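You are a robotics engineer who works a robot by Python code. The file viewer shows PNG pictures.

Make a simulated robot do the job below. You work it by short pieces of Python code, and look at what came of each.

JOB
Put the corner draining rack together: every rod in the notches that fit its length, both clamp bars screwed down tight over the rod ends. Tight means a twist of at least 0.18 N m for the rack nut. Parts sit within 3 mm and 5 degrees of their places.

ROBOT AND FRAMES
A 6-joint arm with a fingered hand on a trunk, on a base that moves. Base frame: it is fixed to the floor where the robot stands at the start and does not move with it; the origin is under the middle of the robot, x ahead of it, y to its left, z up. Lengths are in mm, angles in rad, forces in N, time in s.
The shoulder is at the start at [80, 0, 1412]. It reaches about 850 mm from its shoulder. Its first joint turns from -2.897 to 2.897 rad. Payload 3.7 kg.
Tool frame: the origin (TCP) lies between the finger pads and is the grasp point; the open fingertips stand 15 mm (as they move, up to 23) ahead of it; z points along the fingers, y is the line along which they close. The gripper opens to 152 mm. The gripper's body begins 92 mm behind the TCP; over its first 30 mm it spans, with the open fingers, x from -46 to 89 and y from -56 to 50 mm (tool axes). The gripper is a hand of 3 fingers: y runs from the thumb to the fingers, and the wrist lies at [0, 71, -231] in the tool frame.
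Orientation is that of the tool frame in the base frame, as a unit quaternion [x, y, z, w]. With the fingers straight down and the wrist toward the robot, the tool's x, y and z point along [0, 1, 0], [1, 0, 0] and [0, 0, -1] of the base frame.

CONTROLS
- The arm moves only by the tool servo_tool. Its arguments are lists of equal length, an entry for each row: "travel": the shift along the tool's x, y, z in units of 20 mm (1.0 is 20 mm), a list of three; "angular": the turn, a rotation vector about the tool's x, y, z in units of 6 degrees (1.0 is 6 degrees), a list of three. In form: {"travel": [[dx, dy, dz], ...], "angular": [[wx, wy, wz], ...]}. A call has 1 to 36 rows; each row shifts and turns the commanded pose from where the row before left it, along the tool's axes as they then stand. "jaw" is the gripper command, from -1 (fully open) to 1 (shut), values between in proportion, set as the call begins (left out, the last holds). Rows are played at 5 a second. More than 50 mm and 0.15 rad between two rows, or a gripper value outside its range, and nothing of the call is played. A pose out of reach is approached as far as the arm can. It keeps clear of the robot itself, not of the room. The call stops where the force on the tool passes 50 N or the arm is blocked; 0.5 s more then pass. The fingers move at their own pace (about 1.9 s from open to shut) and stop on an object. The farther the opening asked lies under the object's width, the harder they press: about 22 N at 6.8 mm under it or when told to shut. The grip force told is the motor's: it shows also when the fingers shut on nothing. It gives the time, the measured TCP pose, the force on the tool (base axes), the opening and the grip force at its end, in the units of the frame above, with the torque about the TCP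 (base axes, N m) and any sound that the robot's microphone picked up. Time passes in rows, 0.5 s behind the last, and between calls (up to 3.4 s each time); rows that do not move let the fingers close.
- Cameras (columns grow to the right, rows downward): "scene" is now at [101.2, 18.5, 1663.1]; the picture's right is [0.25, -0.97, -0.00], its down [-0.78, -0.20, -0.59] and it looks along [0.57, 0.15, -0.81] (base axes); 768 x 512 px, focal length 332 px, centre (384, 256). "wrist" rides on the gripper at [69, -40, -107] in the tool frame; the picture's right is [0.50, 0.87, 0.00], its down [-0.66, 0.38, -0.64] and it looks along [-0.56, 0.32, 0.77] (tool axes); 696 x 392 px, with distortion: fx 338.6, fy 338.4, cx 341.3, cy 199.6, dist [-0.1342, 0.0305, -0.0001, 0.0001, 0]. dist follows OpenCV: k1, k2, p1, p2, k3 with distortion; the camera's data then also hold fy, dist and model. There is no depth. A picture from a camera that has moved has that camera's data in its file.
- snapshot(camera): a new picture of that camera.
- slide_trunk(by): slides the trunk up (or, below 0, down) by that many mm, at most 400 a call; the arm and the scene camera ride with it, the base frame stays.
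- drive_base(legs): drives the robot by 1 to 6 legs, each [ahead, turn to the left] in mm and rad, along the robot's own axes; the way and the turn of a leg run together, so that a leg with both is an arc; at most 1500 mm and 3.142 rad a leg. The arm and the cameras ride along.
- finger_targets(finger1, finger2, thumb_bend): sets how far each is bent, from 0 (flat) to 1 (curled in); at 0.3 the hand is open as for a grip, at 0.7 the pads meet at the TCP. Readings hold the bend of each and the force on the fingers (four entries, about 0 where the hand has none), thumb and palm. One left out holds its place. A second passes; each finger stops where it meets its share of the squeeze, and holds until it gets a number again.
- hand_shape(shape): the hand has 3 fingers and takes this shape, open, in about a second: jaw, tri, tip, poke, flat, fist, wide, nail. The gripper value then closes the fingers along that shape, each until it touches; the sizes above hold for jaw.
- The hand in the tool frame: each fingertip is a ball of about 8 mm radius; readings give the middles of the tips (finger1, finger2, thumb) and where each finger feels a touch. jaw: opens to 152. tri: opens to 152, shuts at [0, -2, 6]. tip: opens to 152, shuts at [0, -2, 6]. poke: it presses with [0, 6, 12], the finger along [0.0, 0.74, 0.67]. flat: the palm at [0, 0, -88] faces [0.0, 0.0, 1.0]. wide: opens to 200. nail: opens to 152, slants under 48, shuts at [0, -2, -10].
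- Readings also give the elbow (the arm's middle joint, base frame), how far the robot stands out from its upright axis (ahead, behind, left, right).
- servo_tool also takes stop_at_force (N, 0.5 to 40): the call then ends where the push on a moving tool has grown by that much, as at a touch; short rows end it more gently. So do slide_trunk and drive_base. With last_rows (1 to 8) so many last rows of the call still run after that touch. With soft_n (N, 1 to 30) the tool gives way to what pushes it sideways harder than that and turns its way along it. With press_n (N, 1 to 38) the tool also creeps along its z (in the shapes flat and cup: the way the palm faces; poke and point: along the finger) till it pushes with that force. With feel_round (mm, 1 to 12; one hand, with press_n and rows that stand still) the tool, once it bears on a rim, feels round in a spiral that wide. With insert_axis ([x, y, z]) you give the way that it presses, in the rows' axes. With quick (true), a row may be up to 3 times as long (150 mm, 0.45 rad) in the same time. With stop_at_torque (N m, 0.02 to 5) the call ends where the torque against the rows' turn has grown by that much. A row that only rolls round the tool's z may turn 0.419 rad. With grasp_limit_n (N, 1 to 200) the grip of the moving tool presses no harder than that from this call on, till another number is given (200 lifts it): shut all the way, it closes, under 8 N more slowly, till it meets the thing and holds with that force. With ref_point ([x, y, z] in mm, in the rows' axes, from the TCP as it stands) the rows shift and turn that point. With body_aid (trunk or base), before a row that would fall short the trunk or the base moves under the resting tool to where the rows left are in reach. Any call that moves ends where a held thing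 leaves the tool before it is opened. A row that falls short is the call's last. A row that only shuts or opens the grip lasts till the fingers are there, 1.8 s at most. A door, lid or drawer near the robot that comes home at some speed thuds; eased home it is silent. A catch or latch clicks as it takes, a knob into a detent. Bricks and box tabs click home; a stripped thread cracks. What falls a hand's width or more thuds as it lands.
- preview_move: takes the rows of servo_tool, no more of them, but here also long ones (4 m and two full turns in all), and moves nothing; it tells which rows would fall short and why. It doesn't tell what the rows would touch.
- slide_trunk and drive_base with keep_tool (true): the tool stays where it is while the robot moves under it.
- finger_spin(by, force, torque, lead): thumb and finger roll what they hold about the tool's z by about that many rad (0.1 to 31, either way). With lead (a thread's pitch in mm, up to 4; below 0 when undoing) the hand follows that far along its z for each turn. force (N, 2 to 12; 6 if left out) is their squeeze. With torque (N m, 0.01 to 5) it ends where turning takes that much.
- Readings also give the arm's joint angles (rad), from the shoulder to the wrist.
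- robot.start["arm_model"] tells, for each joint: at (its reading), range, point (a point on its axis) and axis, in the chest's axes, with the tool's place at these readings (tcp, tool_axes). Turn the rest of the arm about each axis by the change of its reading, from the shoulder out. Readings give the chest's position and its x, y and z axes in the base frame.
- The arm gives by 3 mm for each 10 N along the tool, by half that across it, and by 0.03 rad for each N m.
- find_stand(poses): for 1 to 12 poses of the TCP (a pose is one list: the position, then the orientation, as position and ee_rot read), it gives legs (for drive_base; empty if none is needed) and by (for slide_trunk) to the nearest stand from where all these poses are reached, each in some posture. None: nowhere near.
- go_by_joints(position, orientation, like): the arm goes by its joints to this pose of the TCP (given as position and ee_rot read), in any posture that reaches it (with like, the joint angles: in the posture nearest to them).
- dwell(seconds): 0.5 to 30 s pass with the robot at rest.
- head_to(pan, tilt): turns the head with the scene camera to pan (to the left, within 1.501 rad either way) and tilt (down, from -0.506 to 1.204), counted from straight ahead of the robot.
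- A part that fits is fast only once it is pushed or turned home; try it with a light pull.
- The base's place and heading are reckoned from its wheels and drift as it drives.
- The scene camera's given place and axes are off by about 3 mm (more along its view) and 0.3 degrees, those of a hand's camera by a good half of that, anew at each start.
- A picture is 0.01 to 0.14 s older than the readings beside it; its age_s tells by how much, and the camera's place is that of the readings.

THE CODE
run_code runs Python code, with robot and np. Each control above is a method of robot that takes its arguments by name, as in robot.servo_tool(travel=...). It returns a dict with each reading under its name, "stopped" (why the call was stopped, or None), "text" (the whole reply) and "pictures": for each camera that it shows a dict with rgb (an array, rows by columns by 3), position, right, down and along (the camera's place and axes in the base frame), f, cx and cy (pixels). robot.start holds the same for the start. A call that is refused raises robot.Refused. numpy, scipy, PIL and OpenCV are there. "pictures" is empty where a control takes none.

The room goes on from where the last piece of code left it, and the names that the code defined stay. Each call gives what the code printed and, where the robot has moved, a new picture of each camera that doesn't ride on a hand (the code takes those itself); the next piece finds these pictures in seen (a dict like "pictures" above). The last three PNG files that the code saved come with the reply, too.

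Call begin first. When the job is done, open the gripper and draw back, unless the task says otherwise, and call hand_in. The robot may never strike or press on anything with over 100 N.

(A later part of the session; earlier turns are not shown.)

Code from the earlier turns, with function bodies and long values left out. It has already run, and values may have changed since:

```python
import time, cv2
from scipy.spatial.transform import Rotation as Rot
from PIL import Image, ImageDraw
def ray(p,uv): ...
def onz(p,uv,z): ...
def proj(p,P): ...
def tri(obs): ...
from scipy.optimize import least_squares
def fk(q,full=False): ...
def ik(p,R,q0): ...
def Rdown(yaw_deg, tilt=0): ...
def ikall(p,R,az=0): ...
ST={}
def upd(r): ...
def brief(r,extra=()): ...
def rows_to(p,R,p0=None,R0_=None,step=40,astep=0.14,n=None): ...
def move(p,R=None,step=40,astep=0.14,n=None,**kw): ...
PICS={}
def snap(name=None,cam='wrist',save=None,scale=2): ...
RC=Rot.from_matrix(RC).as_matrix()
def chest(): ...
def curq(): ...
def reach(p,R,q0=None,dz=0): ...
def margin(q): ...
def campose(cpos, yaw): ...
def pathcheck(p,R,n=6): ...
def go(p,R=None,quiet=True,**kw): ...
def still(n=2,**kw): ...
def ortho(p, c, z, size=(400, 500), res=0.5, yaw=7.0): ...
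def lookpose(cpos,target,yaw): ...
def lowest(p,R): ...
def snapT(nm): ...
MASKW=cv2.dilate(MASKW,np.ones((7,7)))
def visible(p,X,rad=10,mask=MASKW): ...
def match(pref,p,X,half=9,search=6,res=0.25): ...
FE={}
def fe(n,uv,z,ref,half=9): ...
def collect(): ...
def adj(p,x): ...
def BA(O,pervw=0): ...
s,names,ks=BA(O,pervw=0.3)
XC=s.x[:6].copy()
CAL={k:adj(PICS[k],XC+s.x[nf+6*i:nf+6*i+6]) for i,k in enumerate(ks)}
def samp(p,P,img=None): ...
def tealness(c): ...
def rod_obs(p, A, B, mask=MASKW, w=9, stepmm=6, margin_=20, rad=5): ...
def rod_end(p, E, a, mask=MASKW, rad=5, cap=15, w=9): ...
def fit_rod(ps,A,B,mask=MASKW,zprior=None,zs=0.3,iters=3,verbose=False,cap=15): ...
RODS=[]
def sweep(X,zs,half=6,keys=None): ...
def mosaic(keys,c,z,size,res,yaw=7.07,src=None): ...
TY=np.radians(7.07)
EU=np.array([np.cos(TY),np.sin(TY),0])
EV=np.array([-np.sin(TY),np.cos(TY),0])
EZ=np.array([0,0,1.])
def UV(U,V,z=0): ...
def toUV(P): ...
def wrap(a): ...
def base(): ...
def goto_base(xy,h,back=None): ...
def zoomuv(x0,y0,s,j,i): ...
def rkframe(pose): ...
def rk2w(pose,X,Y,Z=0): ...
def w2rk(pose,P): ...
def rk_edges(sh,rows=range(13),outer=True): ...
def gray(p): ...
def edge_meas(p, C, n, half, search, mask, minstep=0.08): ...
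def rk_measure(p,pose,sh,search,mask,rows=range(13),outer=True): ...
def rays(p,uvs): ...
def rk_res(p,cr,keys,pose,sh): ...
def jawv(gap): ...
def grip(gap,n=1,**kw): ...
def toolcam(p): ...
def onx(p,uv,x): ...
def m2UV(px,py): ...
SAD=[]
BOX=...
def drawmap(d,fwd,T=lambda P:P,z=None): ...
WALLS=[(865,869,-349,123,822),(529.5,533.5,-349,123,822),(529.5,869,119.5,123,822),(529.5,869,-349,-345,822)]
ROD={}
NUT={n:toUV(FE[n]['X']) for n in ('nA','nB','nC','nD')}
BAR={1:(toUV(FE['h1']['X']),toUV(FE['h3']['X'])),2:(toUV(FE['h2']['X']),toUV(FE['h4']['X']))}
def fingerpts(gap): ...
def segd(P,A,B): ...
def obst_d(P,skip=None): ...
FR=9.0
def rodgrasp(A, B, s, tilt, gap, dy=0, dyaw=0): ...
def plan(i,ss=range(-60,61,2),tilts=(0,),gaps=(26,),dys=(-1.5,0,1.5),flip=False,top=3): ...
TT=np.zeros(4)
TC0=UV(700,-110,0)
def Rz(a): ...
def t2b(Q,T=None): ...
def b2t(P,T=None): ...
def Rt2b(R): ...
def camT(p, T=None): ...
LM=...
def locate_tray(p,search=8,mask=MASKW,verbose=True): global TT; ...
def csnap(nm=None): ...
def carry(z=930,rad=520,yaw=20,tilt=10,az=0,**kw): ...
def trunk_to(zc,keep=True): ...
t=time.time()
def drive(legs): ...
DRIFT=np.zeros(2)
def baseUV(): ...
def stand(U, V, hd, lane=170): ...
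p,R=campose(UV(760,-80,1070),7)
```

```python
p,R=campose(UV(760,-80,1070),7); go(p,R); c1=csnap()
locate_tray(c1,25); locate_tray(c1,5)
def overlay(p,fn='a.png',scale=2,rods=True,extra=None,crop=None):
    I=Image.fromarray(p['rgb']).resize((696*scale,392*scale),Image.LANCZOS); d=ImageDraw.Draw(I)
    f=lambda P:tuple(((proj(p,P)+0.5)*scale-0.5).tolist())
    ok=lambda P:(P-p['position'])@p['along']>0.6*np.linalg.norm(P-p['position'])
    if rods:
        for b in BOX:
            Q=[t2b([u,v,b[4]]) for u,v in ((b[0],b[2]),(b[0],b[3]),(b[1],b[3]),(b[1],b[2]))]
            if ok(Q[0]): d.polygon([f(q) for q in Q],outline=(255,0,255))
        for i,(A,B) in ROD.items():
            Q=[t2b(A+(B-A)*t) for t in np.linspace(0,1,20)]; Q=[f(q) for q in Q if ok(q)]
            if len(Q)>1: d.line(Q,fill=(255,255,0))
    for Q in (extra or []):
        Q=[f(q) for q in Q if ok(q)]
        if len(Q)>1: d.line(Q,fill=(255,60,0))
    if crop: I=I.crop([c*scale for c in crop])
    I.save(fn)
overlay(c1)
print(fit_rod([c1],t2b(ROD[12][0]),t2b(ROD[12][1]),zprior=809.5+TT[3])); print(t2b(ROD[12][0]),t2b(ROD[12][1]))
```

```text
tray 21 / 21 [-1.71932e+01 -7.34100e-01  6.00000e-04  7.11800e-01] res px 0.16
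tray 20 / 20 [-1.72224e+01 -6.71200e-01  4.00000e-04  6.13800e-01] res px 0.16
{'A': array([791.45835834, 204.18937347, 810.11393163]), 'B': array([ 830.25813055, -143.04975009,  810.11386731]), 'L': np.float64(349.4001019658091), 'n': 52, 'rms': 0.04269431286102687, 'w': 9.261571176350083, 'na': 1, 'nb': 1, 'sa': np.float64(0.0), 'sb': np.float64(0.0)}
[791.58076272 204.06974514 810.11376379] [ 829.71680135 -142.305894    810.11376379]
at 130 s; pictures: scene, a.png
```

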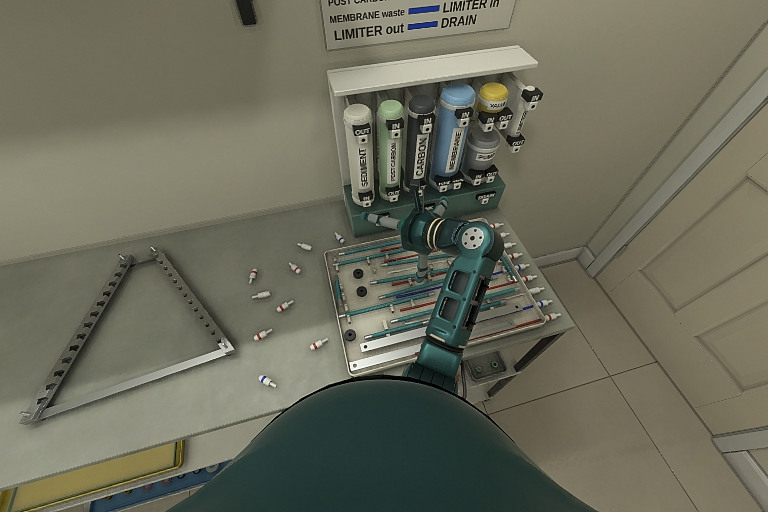

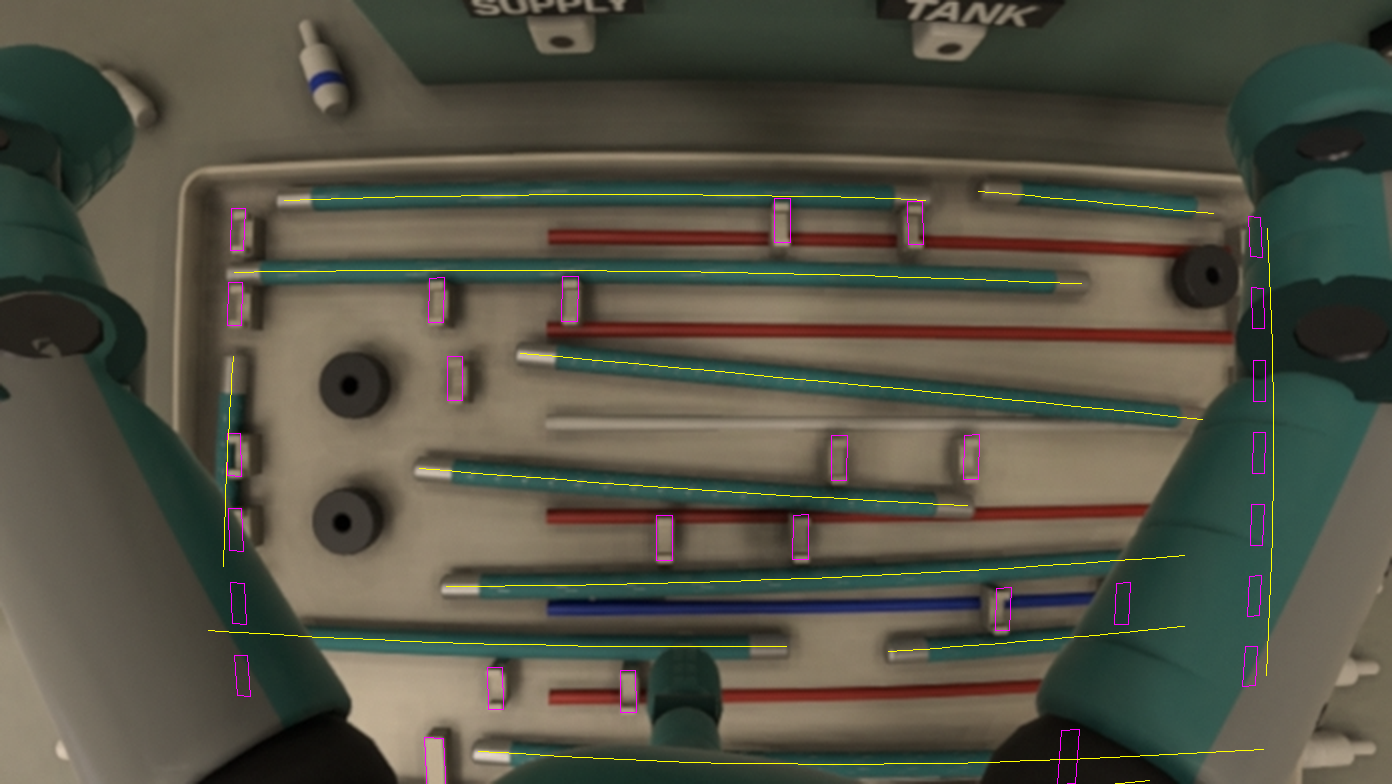

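```python
def setdrift(P_now,P_ref):
    global DRIFT
    DRIFT=(toUV(P_now)-toUV(P_ref))[:2]
setdrift(t2b([520,100,800]),UV(520,100,800)); print(DRIFT,baseUV())
def perr(p,R): return ST['p']-p, np.degrees(Rot.from_matrix(ST['R']@R.T).as_rotvec())
def fine(p,R,tol=0.5,atol=0.2,n=3,**kw):
    for i in range(n):
        e,a=perr(p,R)
        if np.linalg.norm(e)<tol and np.linalg.norm(a)<atol: break
        move(p,R,**kw); still(1)
    return perr(p,R)
i=12
A,B=t2b(ROD[i][0]),t2b(ROD[i][1])
pg,Rg=rodgrasp(A,B,6,0,26,1.0); print(pg,Rg.round(3),reach(pg,Rg))
go(ST['p']+[0,0,0],Rg) if False else None
upd(robot.hand_shape(shape='tip')); grip(26)
go(pg+[0,0,80],Rg); go(pg+[0,0,25],Rg); still(); print(fine(pg+[0,0,25],Rg)); c2=csnap(); brief(ST['r'],['fingertips'])
overlay(c2,extra=[[pg+Rg@t,pg+Rg@t+[0,0,25]] for t in c2['tips']])
```

```text
[-17.26496435   1.37571174] [223.094727   134.01985247]
[805.09295603  24.23397119 820.11376379] [[ 0.109 -0.994  0.   ]
 [-0.994 -0.109  0.   ]
 [ 0.     0.    -1.   ]] (array([ 0.12377129,  0.60845842,  0.        ,  1.17102088,  0.26685493,
       -1.1316886 ,  2.7285691 ]), np.float64(3.7856735187836047e-13))
(array([-0.29295603, -0.23397119,  0.08623621]), array([ 0.00888208, -0.16183275, -0.12110085]))
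{'stopped': None, 'clock': 140.1, 'position': [804.8, 24.0, 845.2], 'force': [0.4, 0.0, 0.8], 'ft_torque': [0.02, 0.03, -0.01], 'finger_gap': 24.5, 'finger_force': 0.1, 'joint angles': [0.126, 0.621, 0.0, 1.248, 0.257, -1.215, 2.756], 'fingertips': [[18.1, 9.1, 7.5], [-17.8, 9.2, 6.3], [0.5, -20.6, 5.8]]}
at 140 s; pictures: scene, a.png
```

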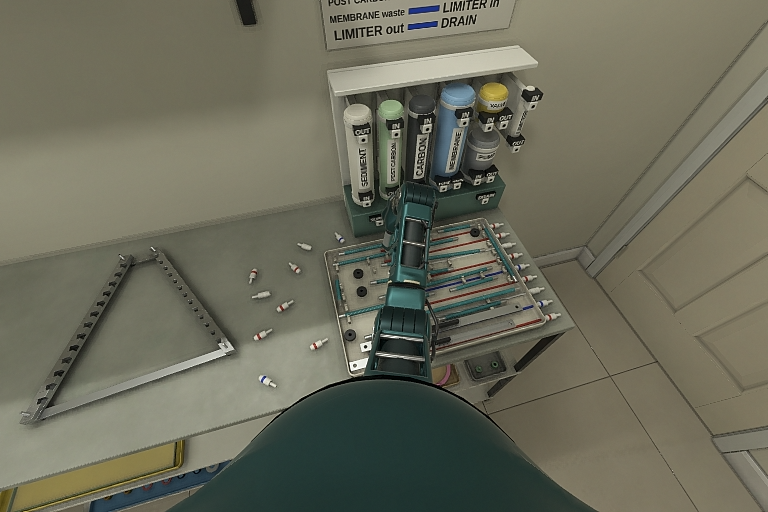

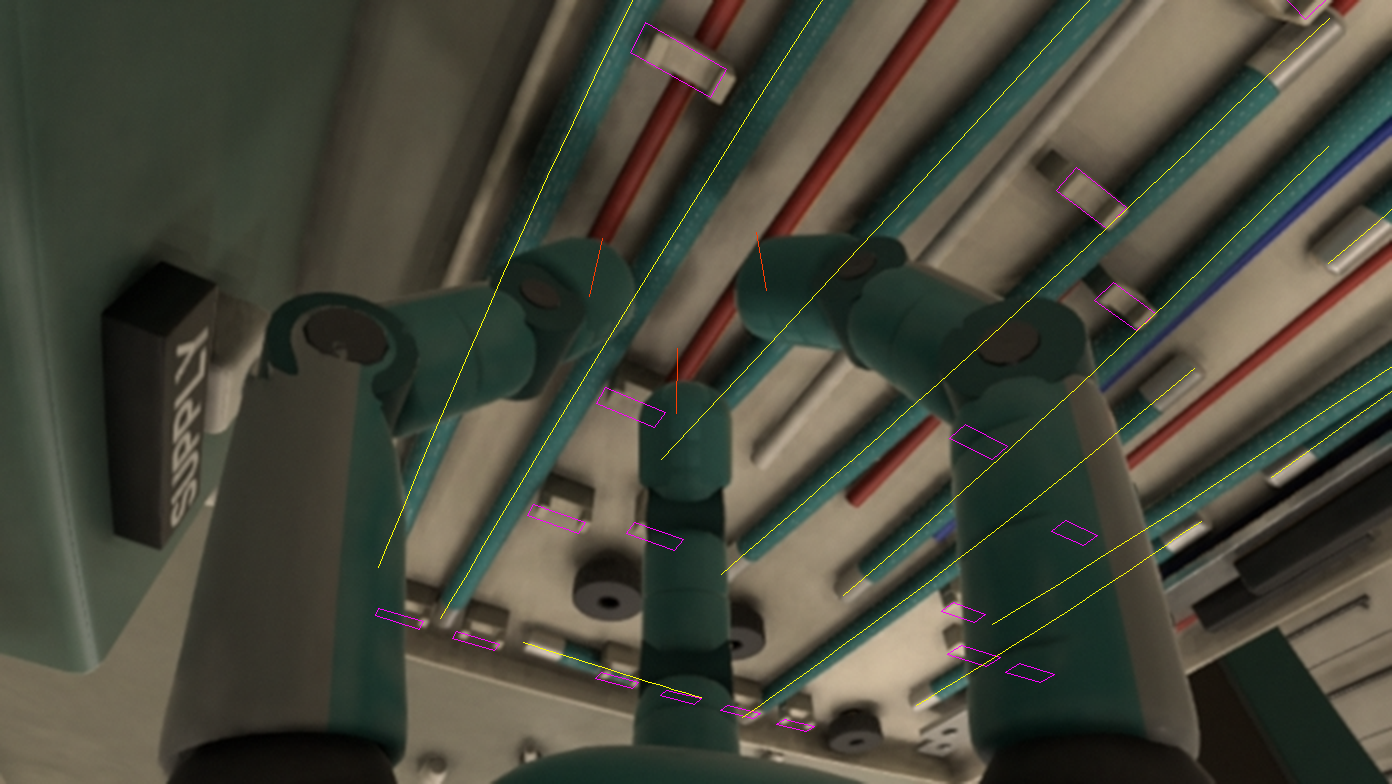

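```python
MASKT=np.zeros((392,696),np.uint8)
for poly in ([(78,392),(82,350),(125,190),(135,150),(170,143),(200,148),(245,135),(255,124),(295,114),(320,130),(326,155),(312,178),(280,186),(270,206),(205,222),(210,392)],[(600,392),(602,350),(552,190),(545,158),(510,143),(455,128),(445,115),(385,112),(363,130),(360,155),(380,178),(420,182),(472,214),(480,392)],[(318,392),(316,195),(342,180),(369,195),(370,392)],[(245,392),(290,372),(400,372),(440,392)]):
    cv2.fillPoly(MASKT,[np.array(poly)],1)
MASKT=cv2.dilate(MASKT,np.ones((9,9)))
TTold=TT.copy()
locate_tray(c2,4,MASKT)
f=fit_rod([c2],t2b(ROD[i][0]),t2b(ROD[i][1]),MASKT,zprior=809.5+TT[3]); print(f); print(t2b(ROD[i][0]),t2b(ROD[i][1]))
```

```text
tray 5 / 5 [-1.82904e+01 -3.84100e-01  9.00000e-04 -7.99500e-01] res px 0.39
{'A': array([790.80785556, 203.34093505, 808.70067416]), 'B': array([ 829.21993628, -141.89291772,  808.70059573]), 'L': np.float64(347.3642195833473), 'n': 23, 'rms': 0.0647179406412306, 'w': 9.234670267999139, 'na': 1, 'nb': 0, 'sa': np.float64(0.0), 'sb': None}
[790.39889886 204.40701448 808.70053435] [ 828.70802445 -141.94952397  808.70053435]
at 140 s; pictures: none, as the robot has not moved
```

```python
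A,B=f['A'],f['B']
pg,Rg=rodgrasp(A,B,6,0,26,0.5); print(pg)
go(pg+[0,0,14],Rg); still(1); print(fine(pg+[0,0,14],Rg))
r=move(pg+[0,0,-5],Rg,step=1.5,stop_at_force=3); print(r['text'])
c3=csnap(); brief(ST['r'],['fingertips','finger forces']); overlay(c3,rods=False)
```

```text
[804.96265004  24.12496008 818.70063359]
(array([0.63734996, 0.57503992, 1.39936641]), array([-0.07642722, -0.08538951,  0.1366643 ]))
clock: 146.3
position: [802.9, 24.4, 821.0]
ee_rot: [0.746, -0.666, 0.0, 0.001]
force: [0.3, -0.8, 0.9]
ft_torque: [-0.01, 0.01, -0.04]
finger_gap: 25.7
finger_force: 0.0
shape: tip
bend: [0.63, 0.63, 0.63]
finger forces: [0.2, 0.2, 0.1, 0.0, 0.0, 0.1]
fingertips: [[19.5, 10.6, 7.0], [-18.5, 11.1, 6.3], [0.5, -20.6, 5.8]]
joint angles: [0.127, 0.606, 0.0, 1.178, 0.274, -1.138, 2.721]
elbow: [481.9, 86.1, 1032.0]
joints allow a turn about the tool's z of: [0.175, -1.222]
trunk travel left (down, up): [-651.0, 189.0]
robot x, y, heading: [187.6, 159.7, -0.148]
stands out: [711.0, 268.0, 304.0, 304.0]
chest position: [186.7, 158.9, 1290.3]
chest axes: [[0.9892, -0.1465, -0.0001], [0.1465, 0.9892, 0.0001], [0.0, -0.0001, 1.0]]
head pan, tilt: [0.0, 0.949]
stops so far: 1
stopped in row 11: the force on the tool changed by as much as was asked; the commanded pose now lies on the row's line, as far along as the tool got
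{'stopped': None, 'clock': 146.8, 'position': [802.8, 24.4, 821.0], 'force': [0.1, -0.7, 0.4], 'ft_torque': [-0.02, 0.0, -0.02], 'finger_gap': 25.7, 'finger_force': 0.0, 'joint angles': [0.127, 0.604, 0.0, 1.178, 0.274, -1.138, 2.721], 'fingertips': [[19.5, 10.6, 7.0], [-18.5, 11.1, 6.3], [0.5, -20.6, 5.8]], 'finger forces': [0.3, 0.4, 0.1, 0.0, 0.0, 0.0]}
at 147 s; pictures: scene, a.png
```

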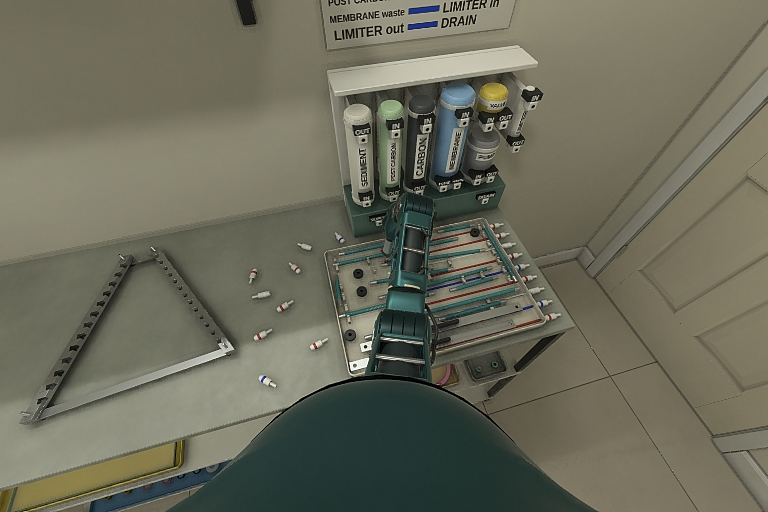

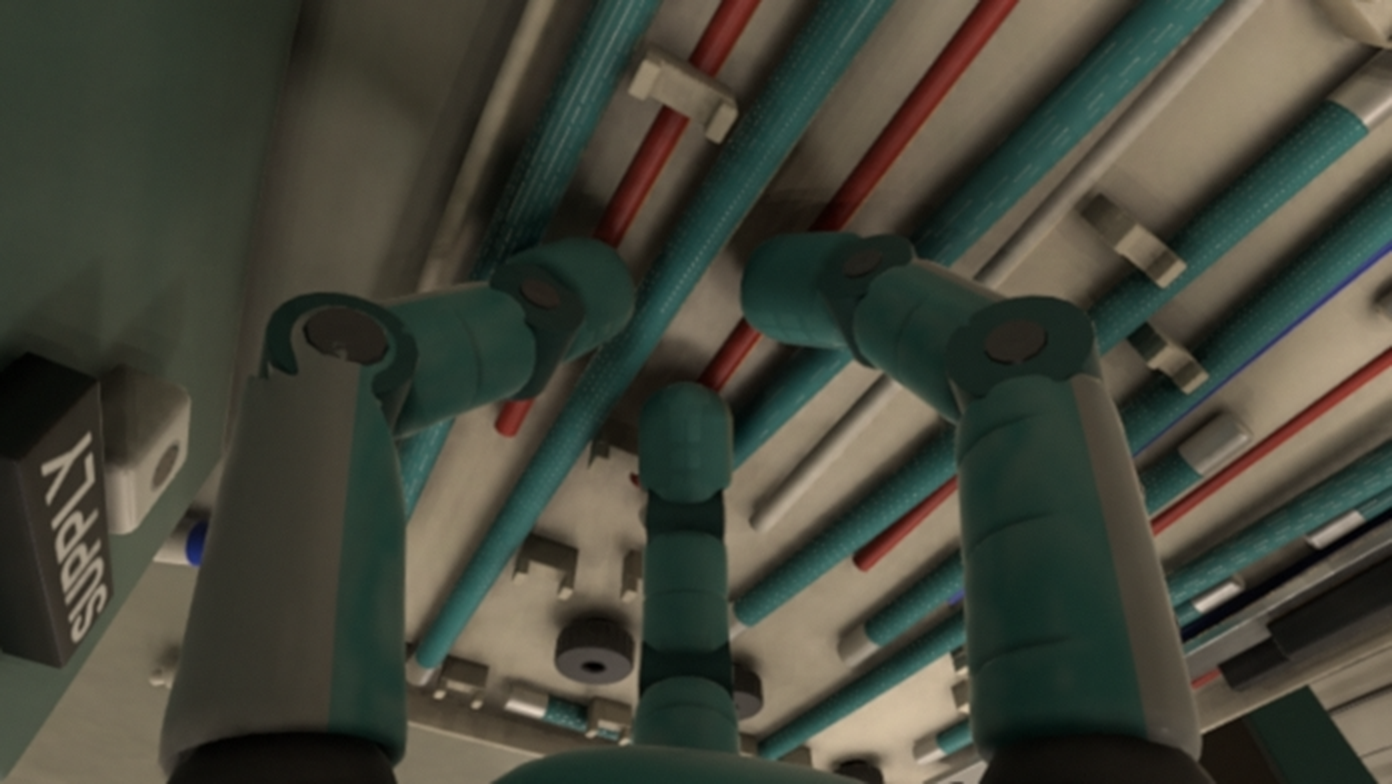

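```python
r=still(2,jaw=1,grasp_limit_n=12); print(r['text'])
r=still(3); brief(r,['fingertips','finger forces'])
c4=csnap()
p0=ST['p'].copy()
r=move(p0+[0,0,8],step=2); r=still(4); brief(r,['fingertips','finger forces']); print(r['text'])
c5=csnap()
Image.fromarray(np.vstack([c4['rgb'],c5['rgb']])).resize((1392,1568),Image.LANCZOS).save('a.png')
```

```text
clock: 148.6
position: [804.8, 24.5, 821.9]
ee_rot: [0.746, -0.666, 0.001, -0.001]
force: [2.2, 0.6, 2.4]
mean force: [0.93, -0.03, 1.13]
ft_torque: [0.02, -0.07, -0.02]
finger_gap: 7.0
finger_force: 5.1
shape: tip
bend: [0.71, 0.71, 0.66]
finger forces: [0.1, 0.0, 0.1, 0.1, 4.8, 0.0]
fingertips: [[6.2, 4.2, 6.3], [-6.7, 2.9, 6.0], [-0.3, -13.4, 5.9]]
touch: [-, -, [0.0, -9.7, 8.9]]
joint angles: [0.127, 0.607, 0.0, 1.182, 0.274, -1.136, 2.721]
elbow: [481.9, 86.1, 1032.0]
joints allow a turn about the tool's z of: [0.175, -1.222]
trunk travel left (down, up): [-651.0, 189.0]
robot x, y, heading: [187.6, 159.7, -0.148]
stands out: [712.0, 268.0, 304.0, 304.0]
chest position: [186.3, 159.2, 1290.4]
chest axes: [[0.9892, -0.1464, 0.0003], [0.1464, 0.9892, -0.0001], [-0.0003, 0.0002, 1.0]]
head pan, tilt: [0.0, 0.949]
stops so far: 1
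{'stopped': None, 'clock': 149.2, 'position': [804.9, 24.5, 821.8], 'force': [2.1, 0.6, 3.8], 'ft_torque': [0.0, -0.03, 0.03], 'finger_gap': 7.0, 'finger_force': 5.1, 'joint angles': [0.127, 0.606, 0.0, 1.182, 0.274, -1.138, 2.721], 'fingertips': [[6.2, 4.2, 6.3], [-6.7, 2.9, 6.0], [-0.3, -13.4, 5.9]], 'finger forces': [0.1, 0.1, 0.0, 0.0, 4.5, 0.0]}
{'stopped': None, 'clock': 151.7, 'position': [804.8, 24.5, 826.4], 'force': [0.7, 0.1, 2.0], 'ft_torque': [0.02, -0.03, -0.01], 'finger_gap': 4.7, 'finger_force': 5.1, 'joint angles': [0.126, 0.606, 0.0, 1.196, 0.271, -1.154, 2.726], 'fingertips': [[5.4, 4.5, 7.8], [-5.8, 3.5, 6.5], [0.1, -10.6, 4.2]], 'finger forces': [0.1, 0.1, 0.1, 0.1, 2.2, 0.0]}
clock: 151.7
position: [804.8, 24.5, 826.4]
ee_rot: [0.747, -0.665, 0.0, -0.001]
force: [0.7, 0.1, 2.0]
mean force: [0.68, 0.48, 1.79]
ft_torque: [0.02, -0.03, -0.01]
finger_gap: 4.7
finger_force: 5.1
shape: tip
bend: [0.7, 0.7, 0.67]
finger forces: [0.1, 0.1, 0.1, 0.1, 2.2, 0.0]
fingertips: [[5.4, 4.5, 7.8], [-5.8, 3.5, 6.5], [0.1, -10.6, 4.2]]
touch: [-, -, [-1.6, -9.5, 12.4]]
joint angles: [0.126, 0.606, 0.0, 1.196, 0.271, -1.154, 2.726]
elbow: [481.9, 86.1, 1032.0]
joints allow a turn about the tool's z of: [0.175, -1.222]
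trunk travel left (down, up): [-651.0, 189.0]
robot x, y, heading: [187.6, 159.7, -0.148]
stands out: [711.0, 268.0, 304.0, 304.0]
chest position: [186.6, 159.1, 1290.4]
chest axes: [[0.9892, -0.1464, 0.0001], [0.1464, 0.9892, 0.0], [-0.0001, 0.0, 1.0]]
head pan, tilt: [0.0, 0.949]
stops so far: 1
at 152 s; pictures: scene, a.png
```

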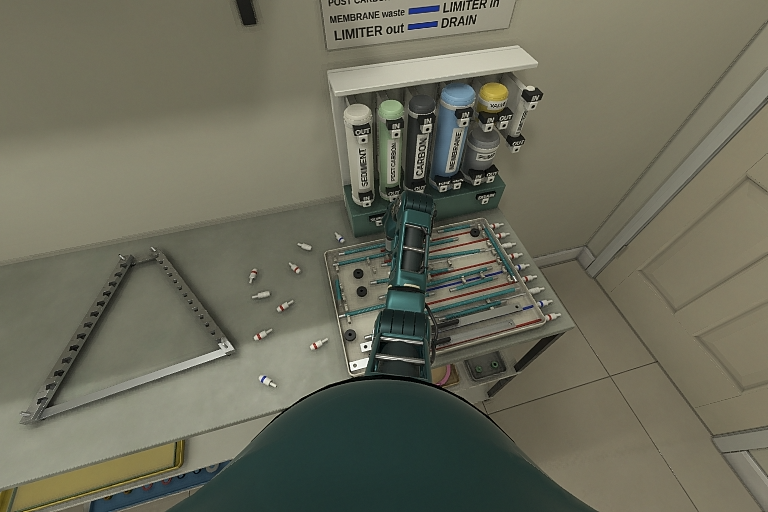

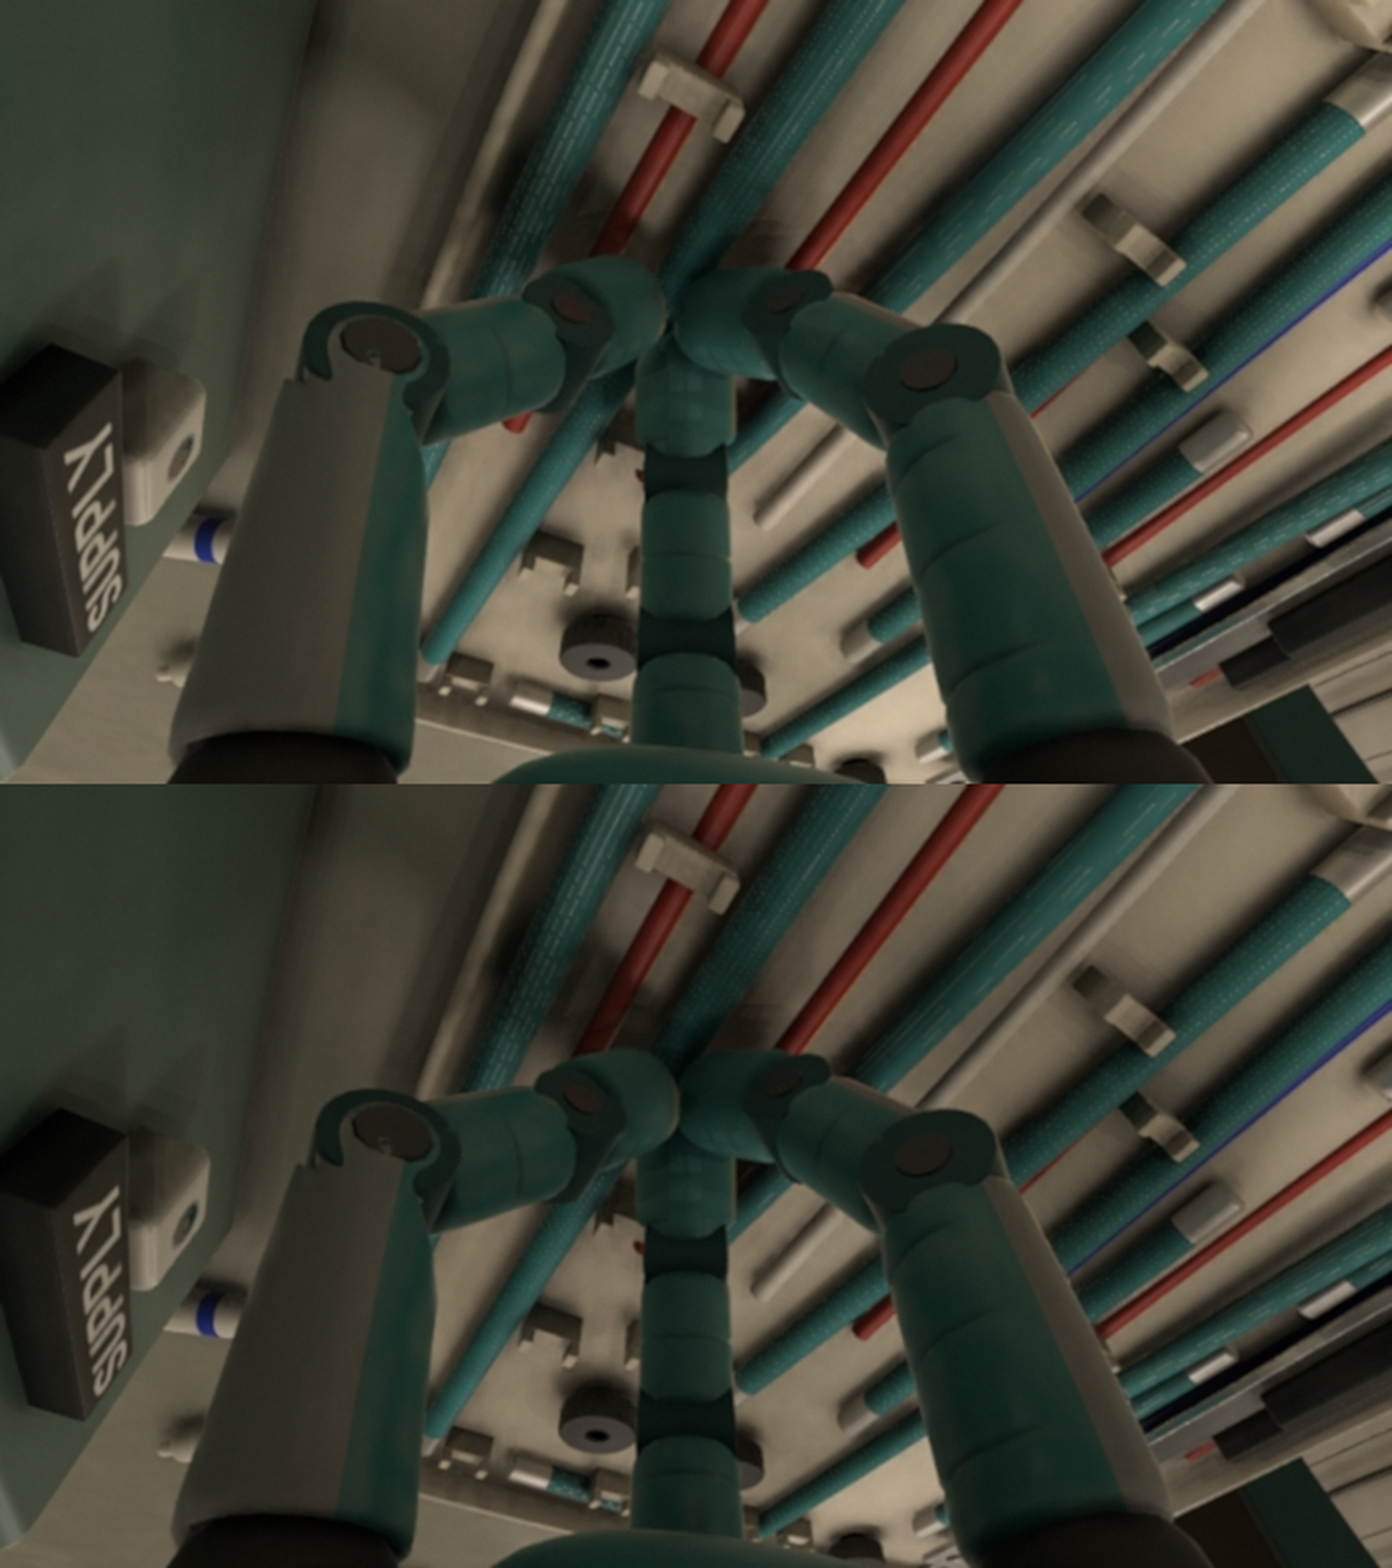

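```python
r=move(ST['p']+[0,0,25],step=8); grip(26); still(2); c=csnap()
f=fit_rod([c],t2b(ROD[i][0]),t2b(ROD[i][1]),MASKT,zprior=809.5+TT[3]); print(b2t(f['A']),b2t(f['B']),ROD[12])
def probe(U,V,z0,z1,R,force=3,step=1.0):
    p=t2b([U,V,z0]); go([p[0],p[1],max(ST['p'][2],855)],R); go(p,R); still(1)
    r=move([p[0],p[1],z1],R,step=step,stop_at_force=force); r=still(4)
    print(r['stopped'],b2t(ST['p']).round(1),ST['p'][2],r['force'],r['finger forces'],r['fingertips'],r.get('touch'))
    return r
grip(14); still(2)
Rg=Rdown(15)
probe(752,-5+8,828,812,Rg) if False else None
move(ST['p']+[0,0,15]); 
probe(655,62,826,812,Rg)
r=move(ST['p']+[0,0,-2],step=1); r=still(4); print(ST['p'],r['force'],r['finger forces'],r['fingertips'],r.get('touch'))
c=csnap(); overlay(c,rods=False)
r=move(ST['p']+[0,0,35],step=10)
```

```text
[827.40029044 105.51570811 809.50012705] [ 822.01148293 -244.83981954  809.50005726] [array([827.94582477, 103.57975204, 809.5       ]), array([ 823.00839822, -244.85397574,  809.5       ])]
None [656.3  62.4 820.4] 819.6 [-1.6, 0.1, 0.2] [0.0, 0.0, 0.0, 0.0, 1.2, 0.0] [[12.9, 8.3, 6.8], [-12.8, 7.2, 6.0], [-0.1, -16.6, 6.3]] [None, None, [3.8, -22.9, 9.3]]
[625.5 142.2 820. ] [0.1, -0.5, 2.0] [0.1, 0.0, 0.1, 0.0, 1.8, 0.0] [[12.9, 8.3, 6.8], [-12.8, 7.2, 6.0], [-0.2, -15.4, 6.2]] [None, None, [1.6, -21.0, 11.2]]
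at 166 s; pictures: scene, a.png
```

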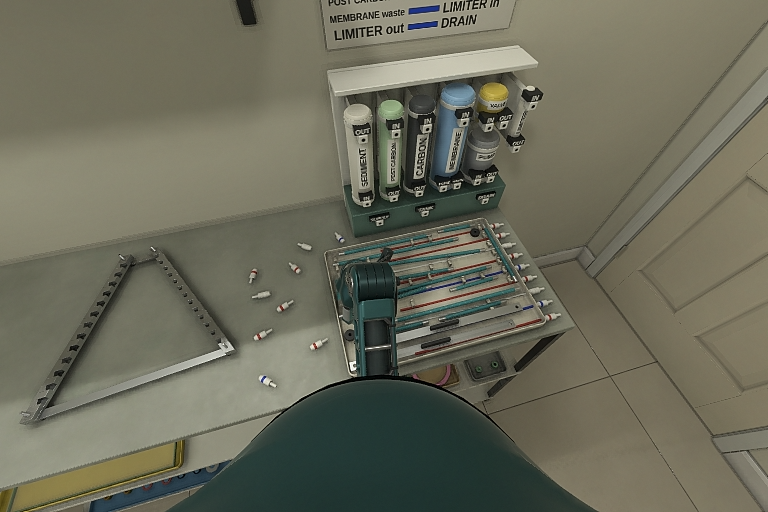

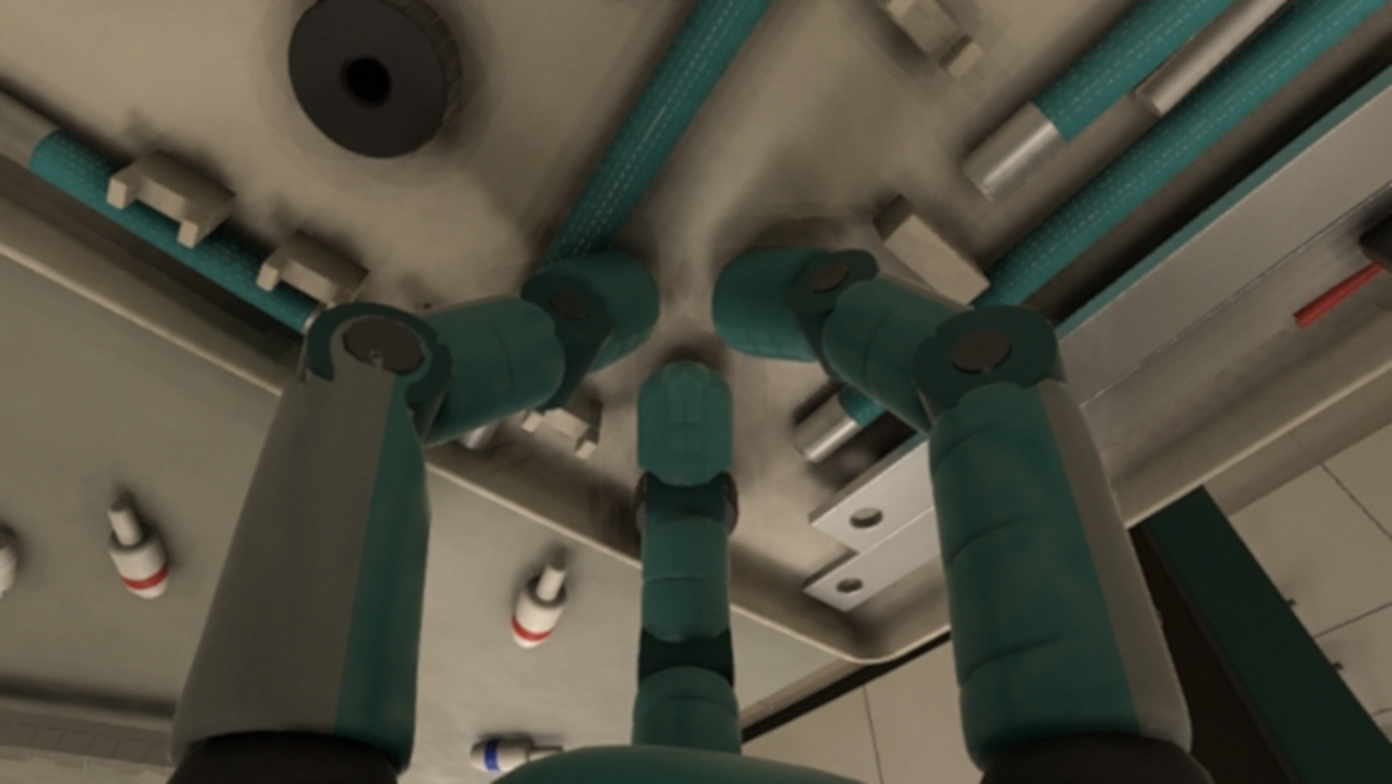

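```python
f=fit_rod([c],t2b(ROD[7][0]),t2b(ROD[7][1]),MASKT,zprior=809.5+TT[3]); print(f and (b2t(f['A']),b2t(f['B']),f['w'],f['n']),ROD[7])
overlay(c)
def rel(d,**kw):
    return upd(robot.servo_tool(travel=[(ST['R'].T@np.array(d,float)/20).tolist()],angular=[[0,0,0]],**kw))
p0=ST['p'].copy(); cum=np.zeros(3)
for d in [[0,0,1]]*4+[[0,0,-1]]*6+[[0,0,1]]*4+[[1,0,0]]*4+[[-1,0,0]]*6+[[0,1,0]]*4+[[0,-1,0]]*6:
    rel(d); cum+=d; print(cum,(ST['p']-p0).round(1))
```

```text
None [array([678.19714685, 117.3370564 , 809.5       ]), array([ 677.97367261, -122.9933412 ,  809.5       ])]
[0. 0. 1.] [-3.2  0.   0.5]
[0. 0. 2.] [-1.   0.8  2. ]
[0. 0. 3.] [-1.8 -0.2  3.3]
[0. 0. 4.] [-0.9  0.4  3.5]
[0. 0. 3.] [-2.3  0.8  2.6]
[0. 0. 2.] [-1.5  0.4  1.6]
[0. 0. 1.] [-1.3  0.   1.2]
[0. 0. 0.] [-1.6 -0.3 -1.2]
[ 0.  0. -1.] [-1.8  0.7 -1.4]
[ 0.  0. -2.] [-1.8  1.3 -2.1]
[ 0.  0. -1.] [-1.5  0.6 -2.3]
[0. 0. 0.] [-2.  -0.2  0. ]
[0. 0. 1.] [-1.1 -0.4  0.3]
[0. 0. 2.] [-0.2  1.   1.4]
[1. 0. 2.] [-0.2  1.   1.5]
[2. 0. 2.] [ 0.6 -1.2  1.2]
[3. 0. 2.] [2.  0.5 1.3]
[4. 0. 2.] [ 2.8 -0.3  1.4]
[3. 0. 2.] [ 2.7 -0.8  1.4]
[2. 0. 2.] [ 0.1 -0.2  1.2]
[1. 0. 2.] [1.2 0.4 1.8]
[0. 0. 2.] [-1.1  1.3  2.2]
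[-1.  0.  2.] [-2.   0.4  2.3]
[-2.  0.  2.] [-4.   0.5  0.8]
[-2.  1.  2.] [-4.1  0.5  0.8]
[-2.  2.  2.] [-4.5  2.9  2.8]
[-2.  3.  2.] [-3.6  4.3  1.1]
[-2.  4.  2.] [-2.4  3.8  1.6]
[-2.  3.  2.] [-3.3  3.   1. ]
[-2.  2.  2.] [-4.7  3.1  2. ]
[-2.  1.  2.] [-3.2  0.8  1.3]
[-2.  0.  2.] [-5.1  1.2  1.5]
[-2. -1.  2.] [-2.9 -0.2  2.7]
[-2. -2.  2.] [-4.2 -2.   0.7]
at 183 s; pictures: scene, a.png
```

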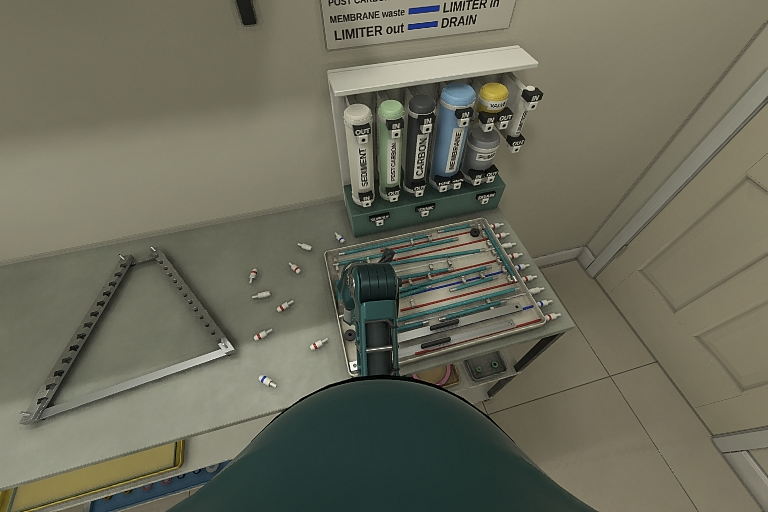

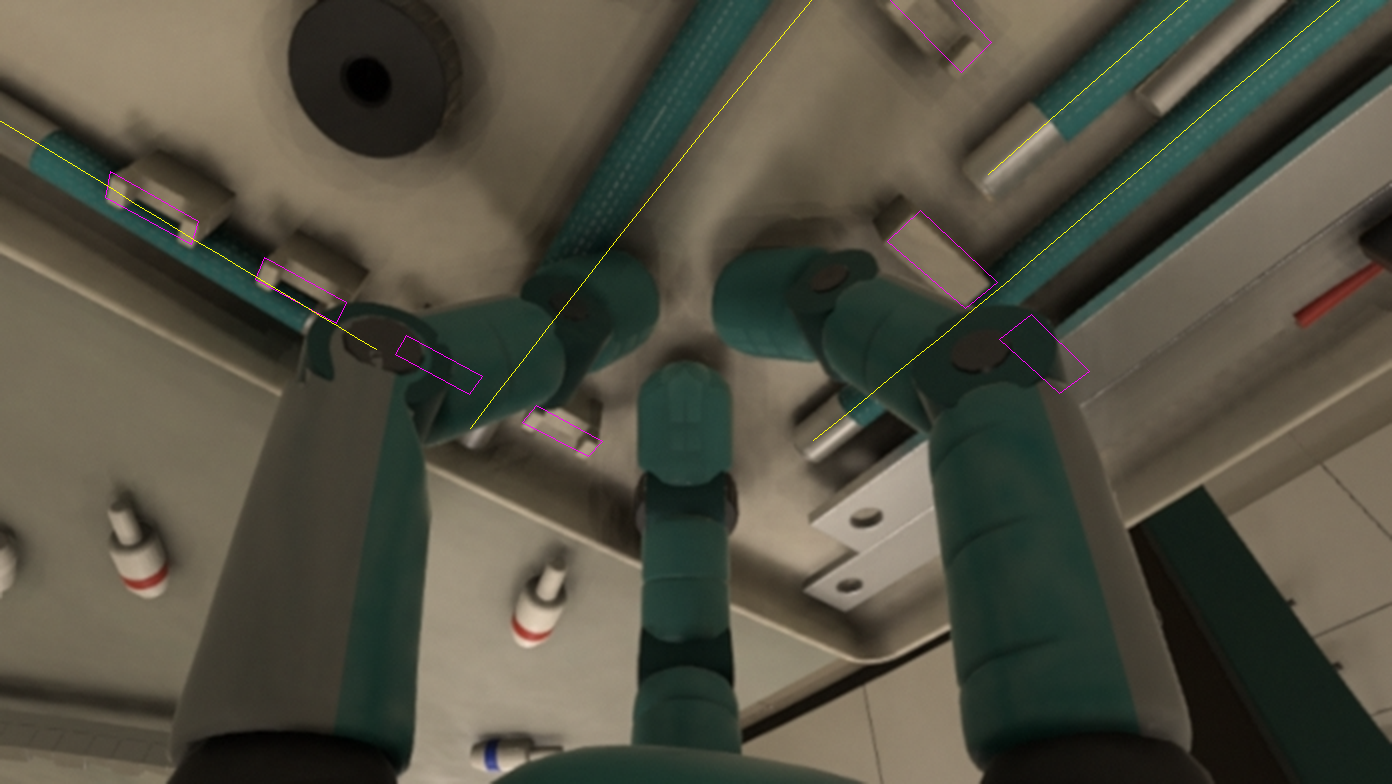

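```python
p0=ST['p'].copy(); cum=np.zeros(3); ref=csnap(); g0=cv2.cvtColor(ref['rgb'],cv2.COLOR_RGB2GRAY)
pts=cv2.goodFeaturesToTrack(g0,150,0.02,8,mask=(1-cv2.dilate(MASKT,np.ones((25,25)))).astype(np.uint8)).reshape(-1,2)
X3=np.array([onz(ref,uv,810) for uv in pts]); ok=np.linalg.norm(X3-ref['position'],axis=1)<300; pts=pts[ok];X3=X3[ok]; print(len(pts))
for d in [[0,0,1]]*3+[[0,0,-1]]*4+[[1,0,0]]*3+[[-1,0,0]]*4+[[0,1,0]]*3+[[0,-1,0]]*4:
    rel(d); cum+=d; c=snap(); g=cv2.cvtColor(c['rgb'],cv2.COLOR_RGB2GRAY)
    p1,st,_=cv2.calcOpticalFlowPyrLK(g0,g,pts,None,winSize=(15,15)); st=st.ravel()>0
    def f_(x):
        q=dict(ref); q['position']=ref['position']+x[:3]
        return (proj(q,X3[st])-p1[st]).ravel()/0.3
    s_=least_squares(f_,np.zeros(3),loss='cauchy')
    print(cum,'read',(ST['p']-p0).round(1),np.degrees(Rot.from_matrix(ST['R']@ref['tR'].T).as_rotvec()).round(2),'cam',(adj(c,XC)['position']-ref['position']).round(1),'seen',s_.x.round(2),np.median(np.abs(s_.fun)).round(2))
```

```text
120
[0. 0. 1.] read [0.2 0.5 2.7] [0. 0. 0.] cam [-1.3  0.6  2.5] seen [0.   0.63 1.72] 1.32
[0. 0. 2.] read [0.  1.  3.8] [0. 0. 0.] cam [-0.9  1.4  1.9] seen [0.12 0.92 2.62] 1.53
[0. 0. 3.] read [1.3 0.8 3.9] [0. 0. 0.] cam [-2.5  0.4  3.7] seen [0.2  0.86 3.68] 1.61
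[0. 0. 2.] read [0.8 0.6 2.9] [0. 0. 0.] cam [-0.5  2.   2.1] seen [0.54 0.85 2.93] 1.56
[0. 0. 1.] read [0.8 0.1 2.4] [0. 0. 0.] cam [-1.6  1.3  1.3] seen [0.54 0.96 1.93] 0.57
[0. 0. 0.] read [ 0.9 -0.3  0.5] [0. 0. 0.] cam [-1.8  2.4 -0.5] seen [0.65 0.82 0.92] 1.21
[ 0.  0. -1.] read [ 0.3  0.1 -0.3] [0. 0. 0.] cam [-1.1  2.  -2. ] seen [ 0.62  0.91 -0.3 ] 0.44
[ 1.  0. -1.] read [1.3 0.4 0. ] [0. 0. 0.] cam [ 2.5  1.6 -1.8] seen [ 1.71  0.67 -0.35] 1.82
[ 2.  0. -1.] read [ 3.  -0.3  0.9] [0. 0. 0.] cam [ 1.5  1.9 -0.9] seen [2.65 0.56 0.13] 1.22
[ 3.  0. -1.] read [2.9 0.  0.2] [0. 0. 0.] cam [ 1.  -0.  -0.6] seen [3.31 0.48 0.05] 1.81
[ 2.  0. -1.] read [2.9 0.  0.2] [0. 0. 0.] cam [ 1.  -0.  -0.7] seen [ 3.31  0.48 -0.64] 1.31
[ 1.  0. -1.] read [ 0.9  0.9 -0.9] [0. 0. 0.] cam [ 0.6  0.8 -0.7] seen [ 2.83  0.51 -0.68] 2.81
[ 0.  0. -1.] read [ 0.8 -0.2 -0.6] [0. 0. 0.] cam [-1.1  0.  -0.9] seen [ 1.44 -0.26 -0.88] 1.88
[-1.  0. -1.] read [0.1 0.7 1.1] [0. 0. 0.] cam [-2.5  0.6 -1.4] seen [ 0.44 -0.1  -0.85] 0.56
[-1.  1. -1.] read [0.4 0.  0.5] [0. 0. 0.] cam [-0.4  3.4 -1.1] seen [-0.34  0.36 -0.94] 0.85
[-1.  2. -1.] read [ 0.2  1.9 -0.5] [0. 0. 0.] cam [-0.6  3.6 -1.1] seen [-0.16  1.32 -0.95] 1.73
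[-1.  3. -1.] read [ 1.3  2.8 -0.7] [0. 0. 0.] cam [-1.6  5.  -0.9] seen [-0.01  2.4  -1.07] 1.59
[-1.  2. -1.] read [0.4 3.2 1.2] [0. 0. 0.] cam [-1.1  3.9 -0.4] seen [-0.02  3.14 -0.91] 1.62
[-1.  1. -1.] read [-0.9  0.6 -0.9] [ 0.09 -0.07 -0.  ] cam [-0.6  1.  -3.4] seen [ 0.11  1.75 -0.43] 1.26
[-1.  0. -1.] read [-1.1  0.1  0. ] [0. 0. 0.] cam [-1.5  1.5 -1.6] seen [-0.13  0.57 -1.07] 3.49
[-1. -1. -1.] read [-0.4 -1.7  1.4] [0. 0. 0.] cam [-1.  -0.7 -0.6] seen [-0.67 -0.65 -0.78] 2.08
at 194 s; pictures: scene
```

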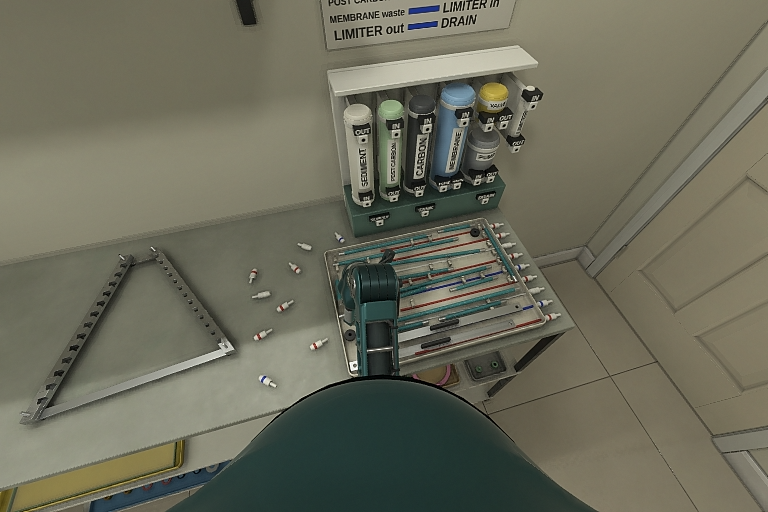

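```python
D=[];DR=[]
def collect_tc(p,tp,tR):
    Rw=np.stack([p['right'],p['down'],p['along']],1)
    D.append(tR.T@(p['position']-tp)); DR.append(Rot.from_matrix(RC.T@tR.T@Rw).as_rotvec())
for k in ['O3','O4','O5','O6','O7','V1','V2','V3','V4','V5','V6','R0','R1','R2','R3','R4','R5']: collect_tc(PICS[k],PICS[k]['tp'],PICS[k]['tR'])
for j in range(24):
    rel([0,0,3 if j%2==0 else -2]); collect_tc(snap(),ST['p'],ST['R'])
D=np.array(D);DR=np.array(DR); print(D.mean(0),D.std(0),DR.mean(0),DR.std(0),DR[:17].mean(0),DR[:17].std(0))
RCN=np.array([[0.5,0.866,0],[-0.663,0.383,-0.643],[-0.557,0.321,0.766]]).T; RCN=Rot.from_matrix(RCN).as_matrix()
print(Rot.from_matrix(RC.T@RCN).as_rotvec())
```

```text
[  68.14390598  -38.86606554 -106.3427578 ] [0.82914934 0.74427514 1.21687037] [ 0.00087855 -0.00233396 -0.00051147] [0.00116956 0.00181952 0.00126422] [ 0.000996   -0.00079767 -0.00097143] [0.00155186 0.00175224 0.00123881]
[ 0.00196927 -0.00115317 -0.00146886]
at 206 s; pictures: scene
```

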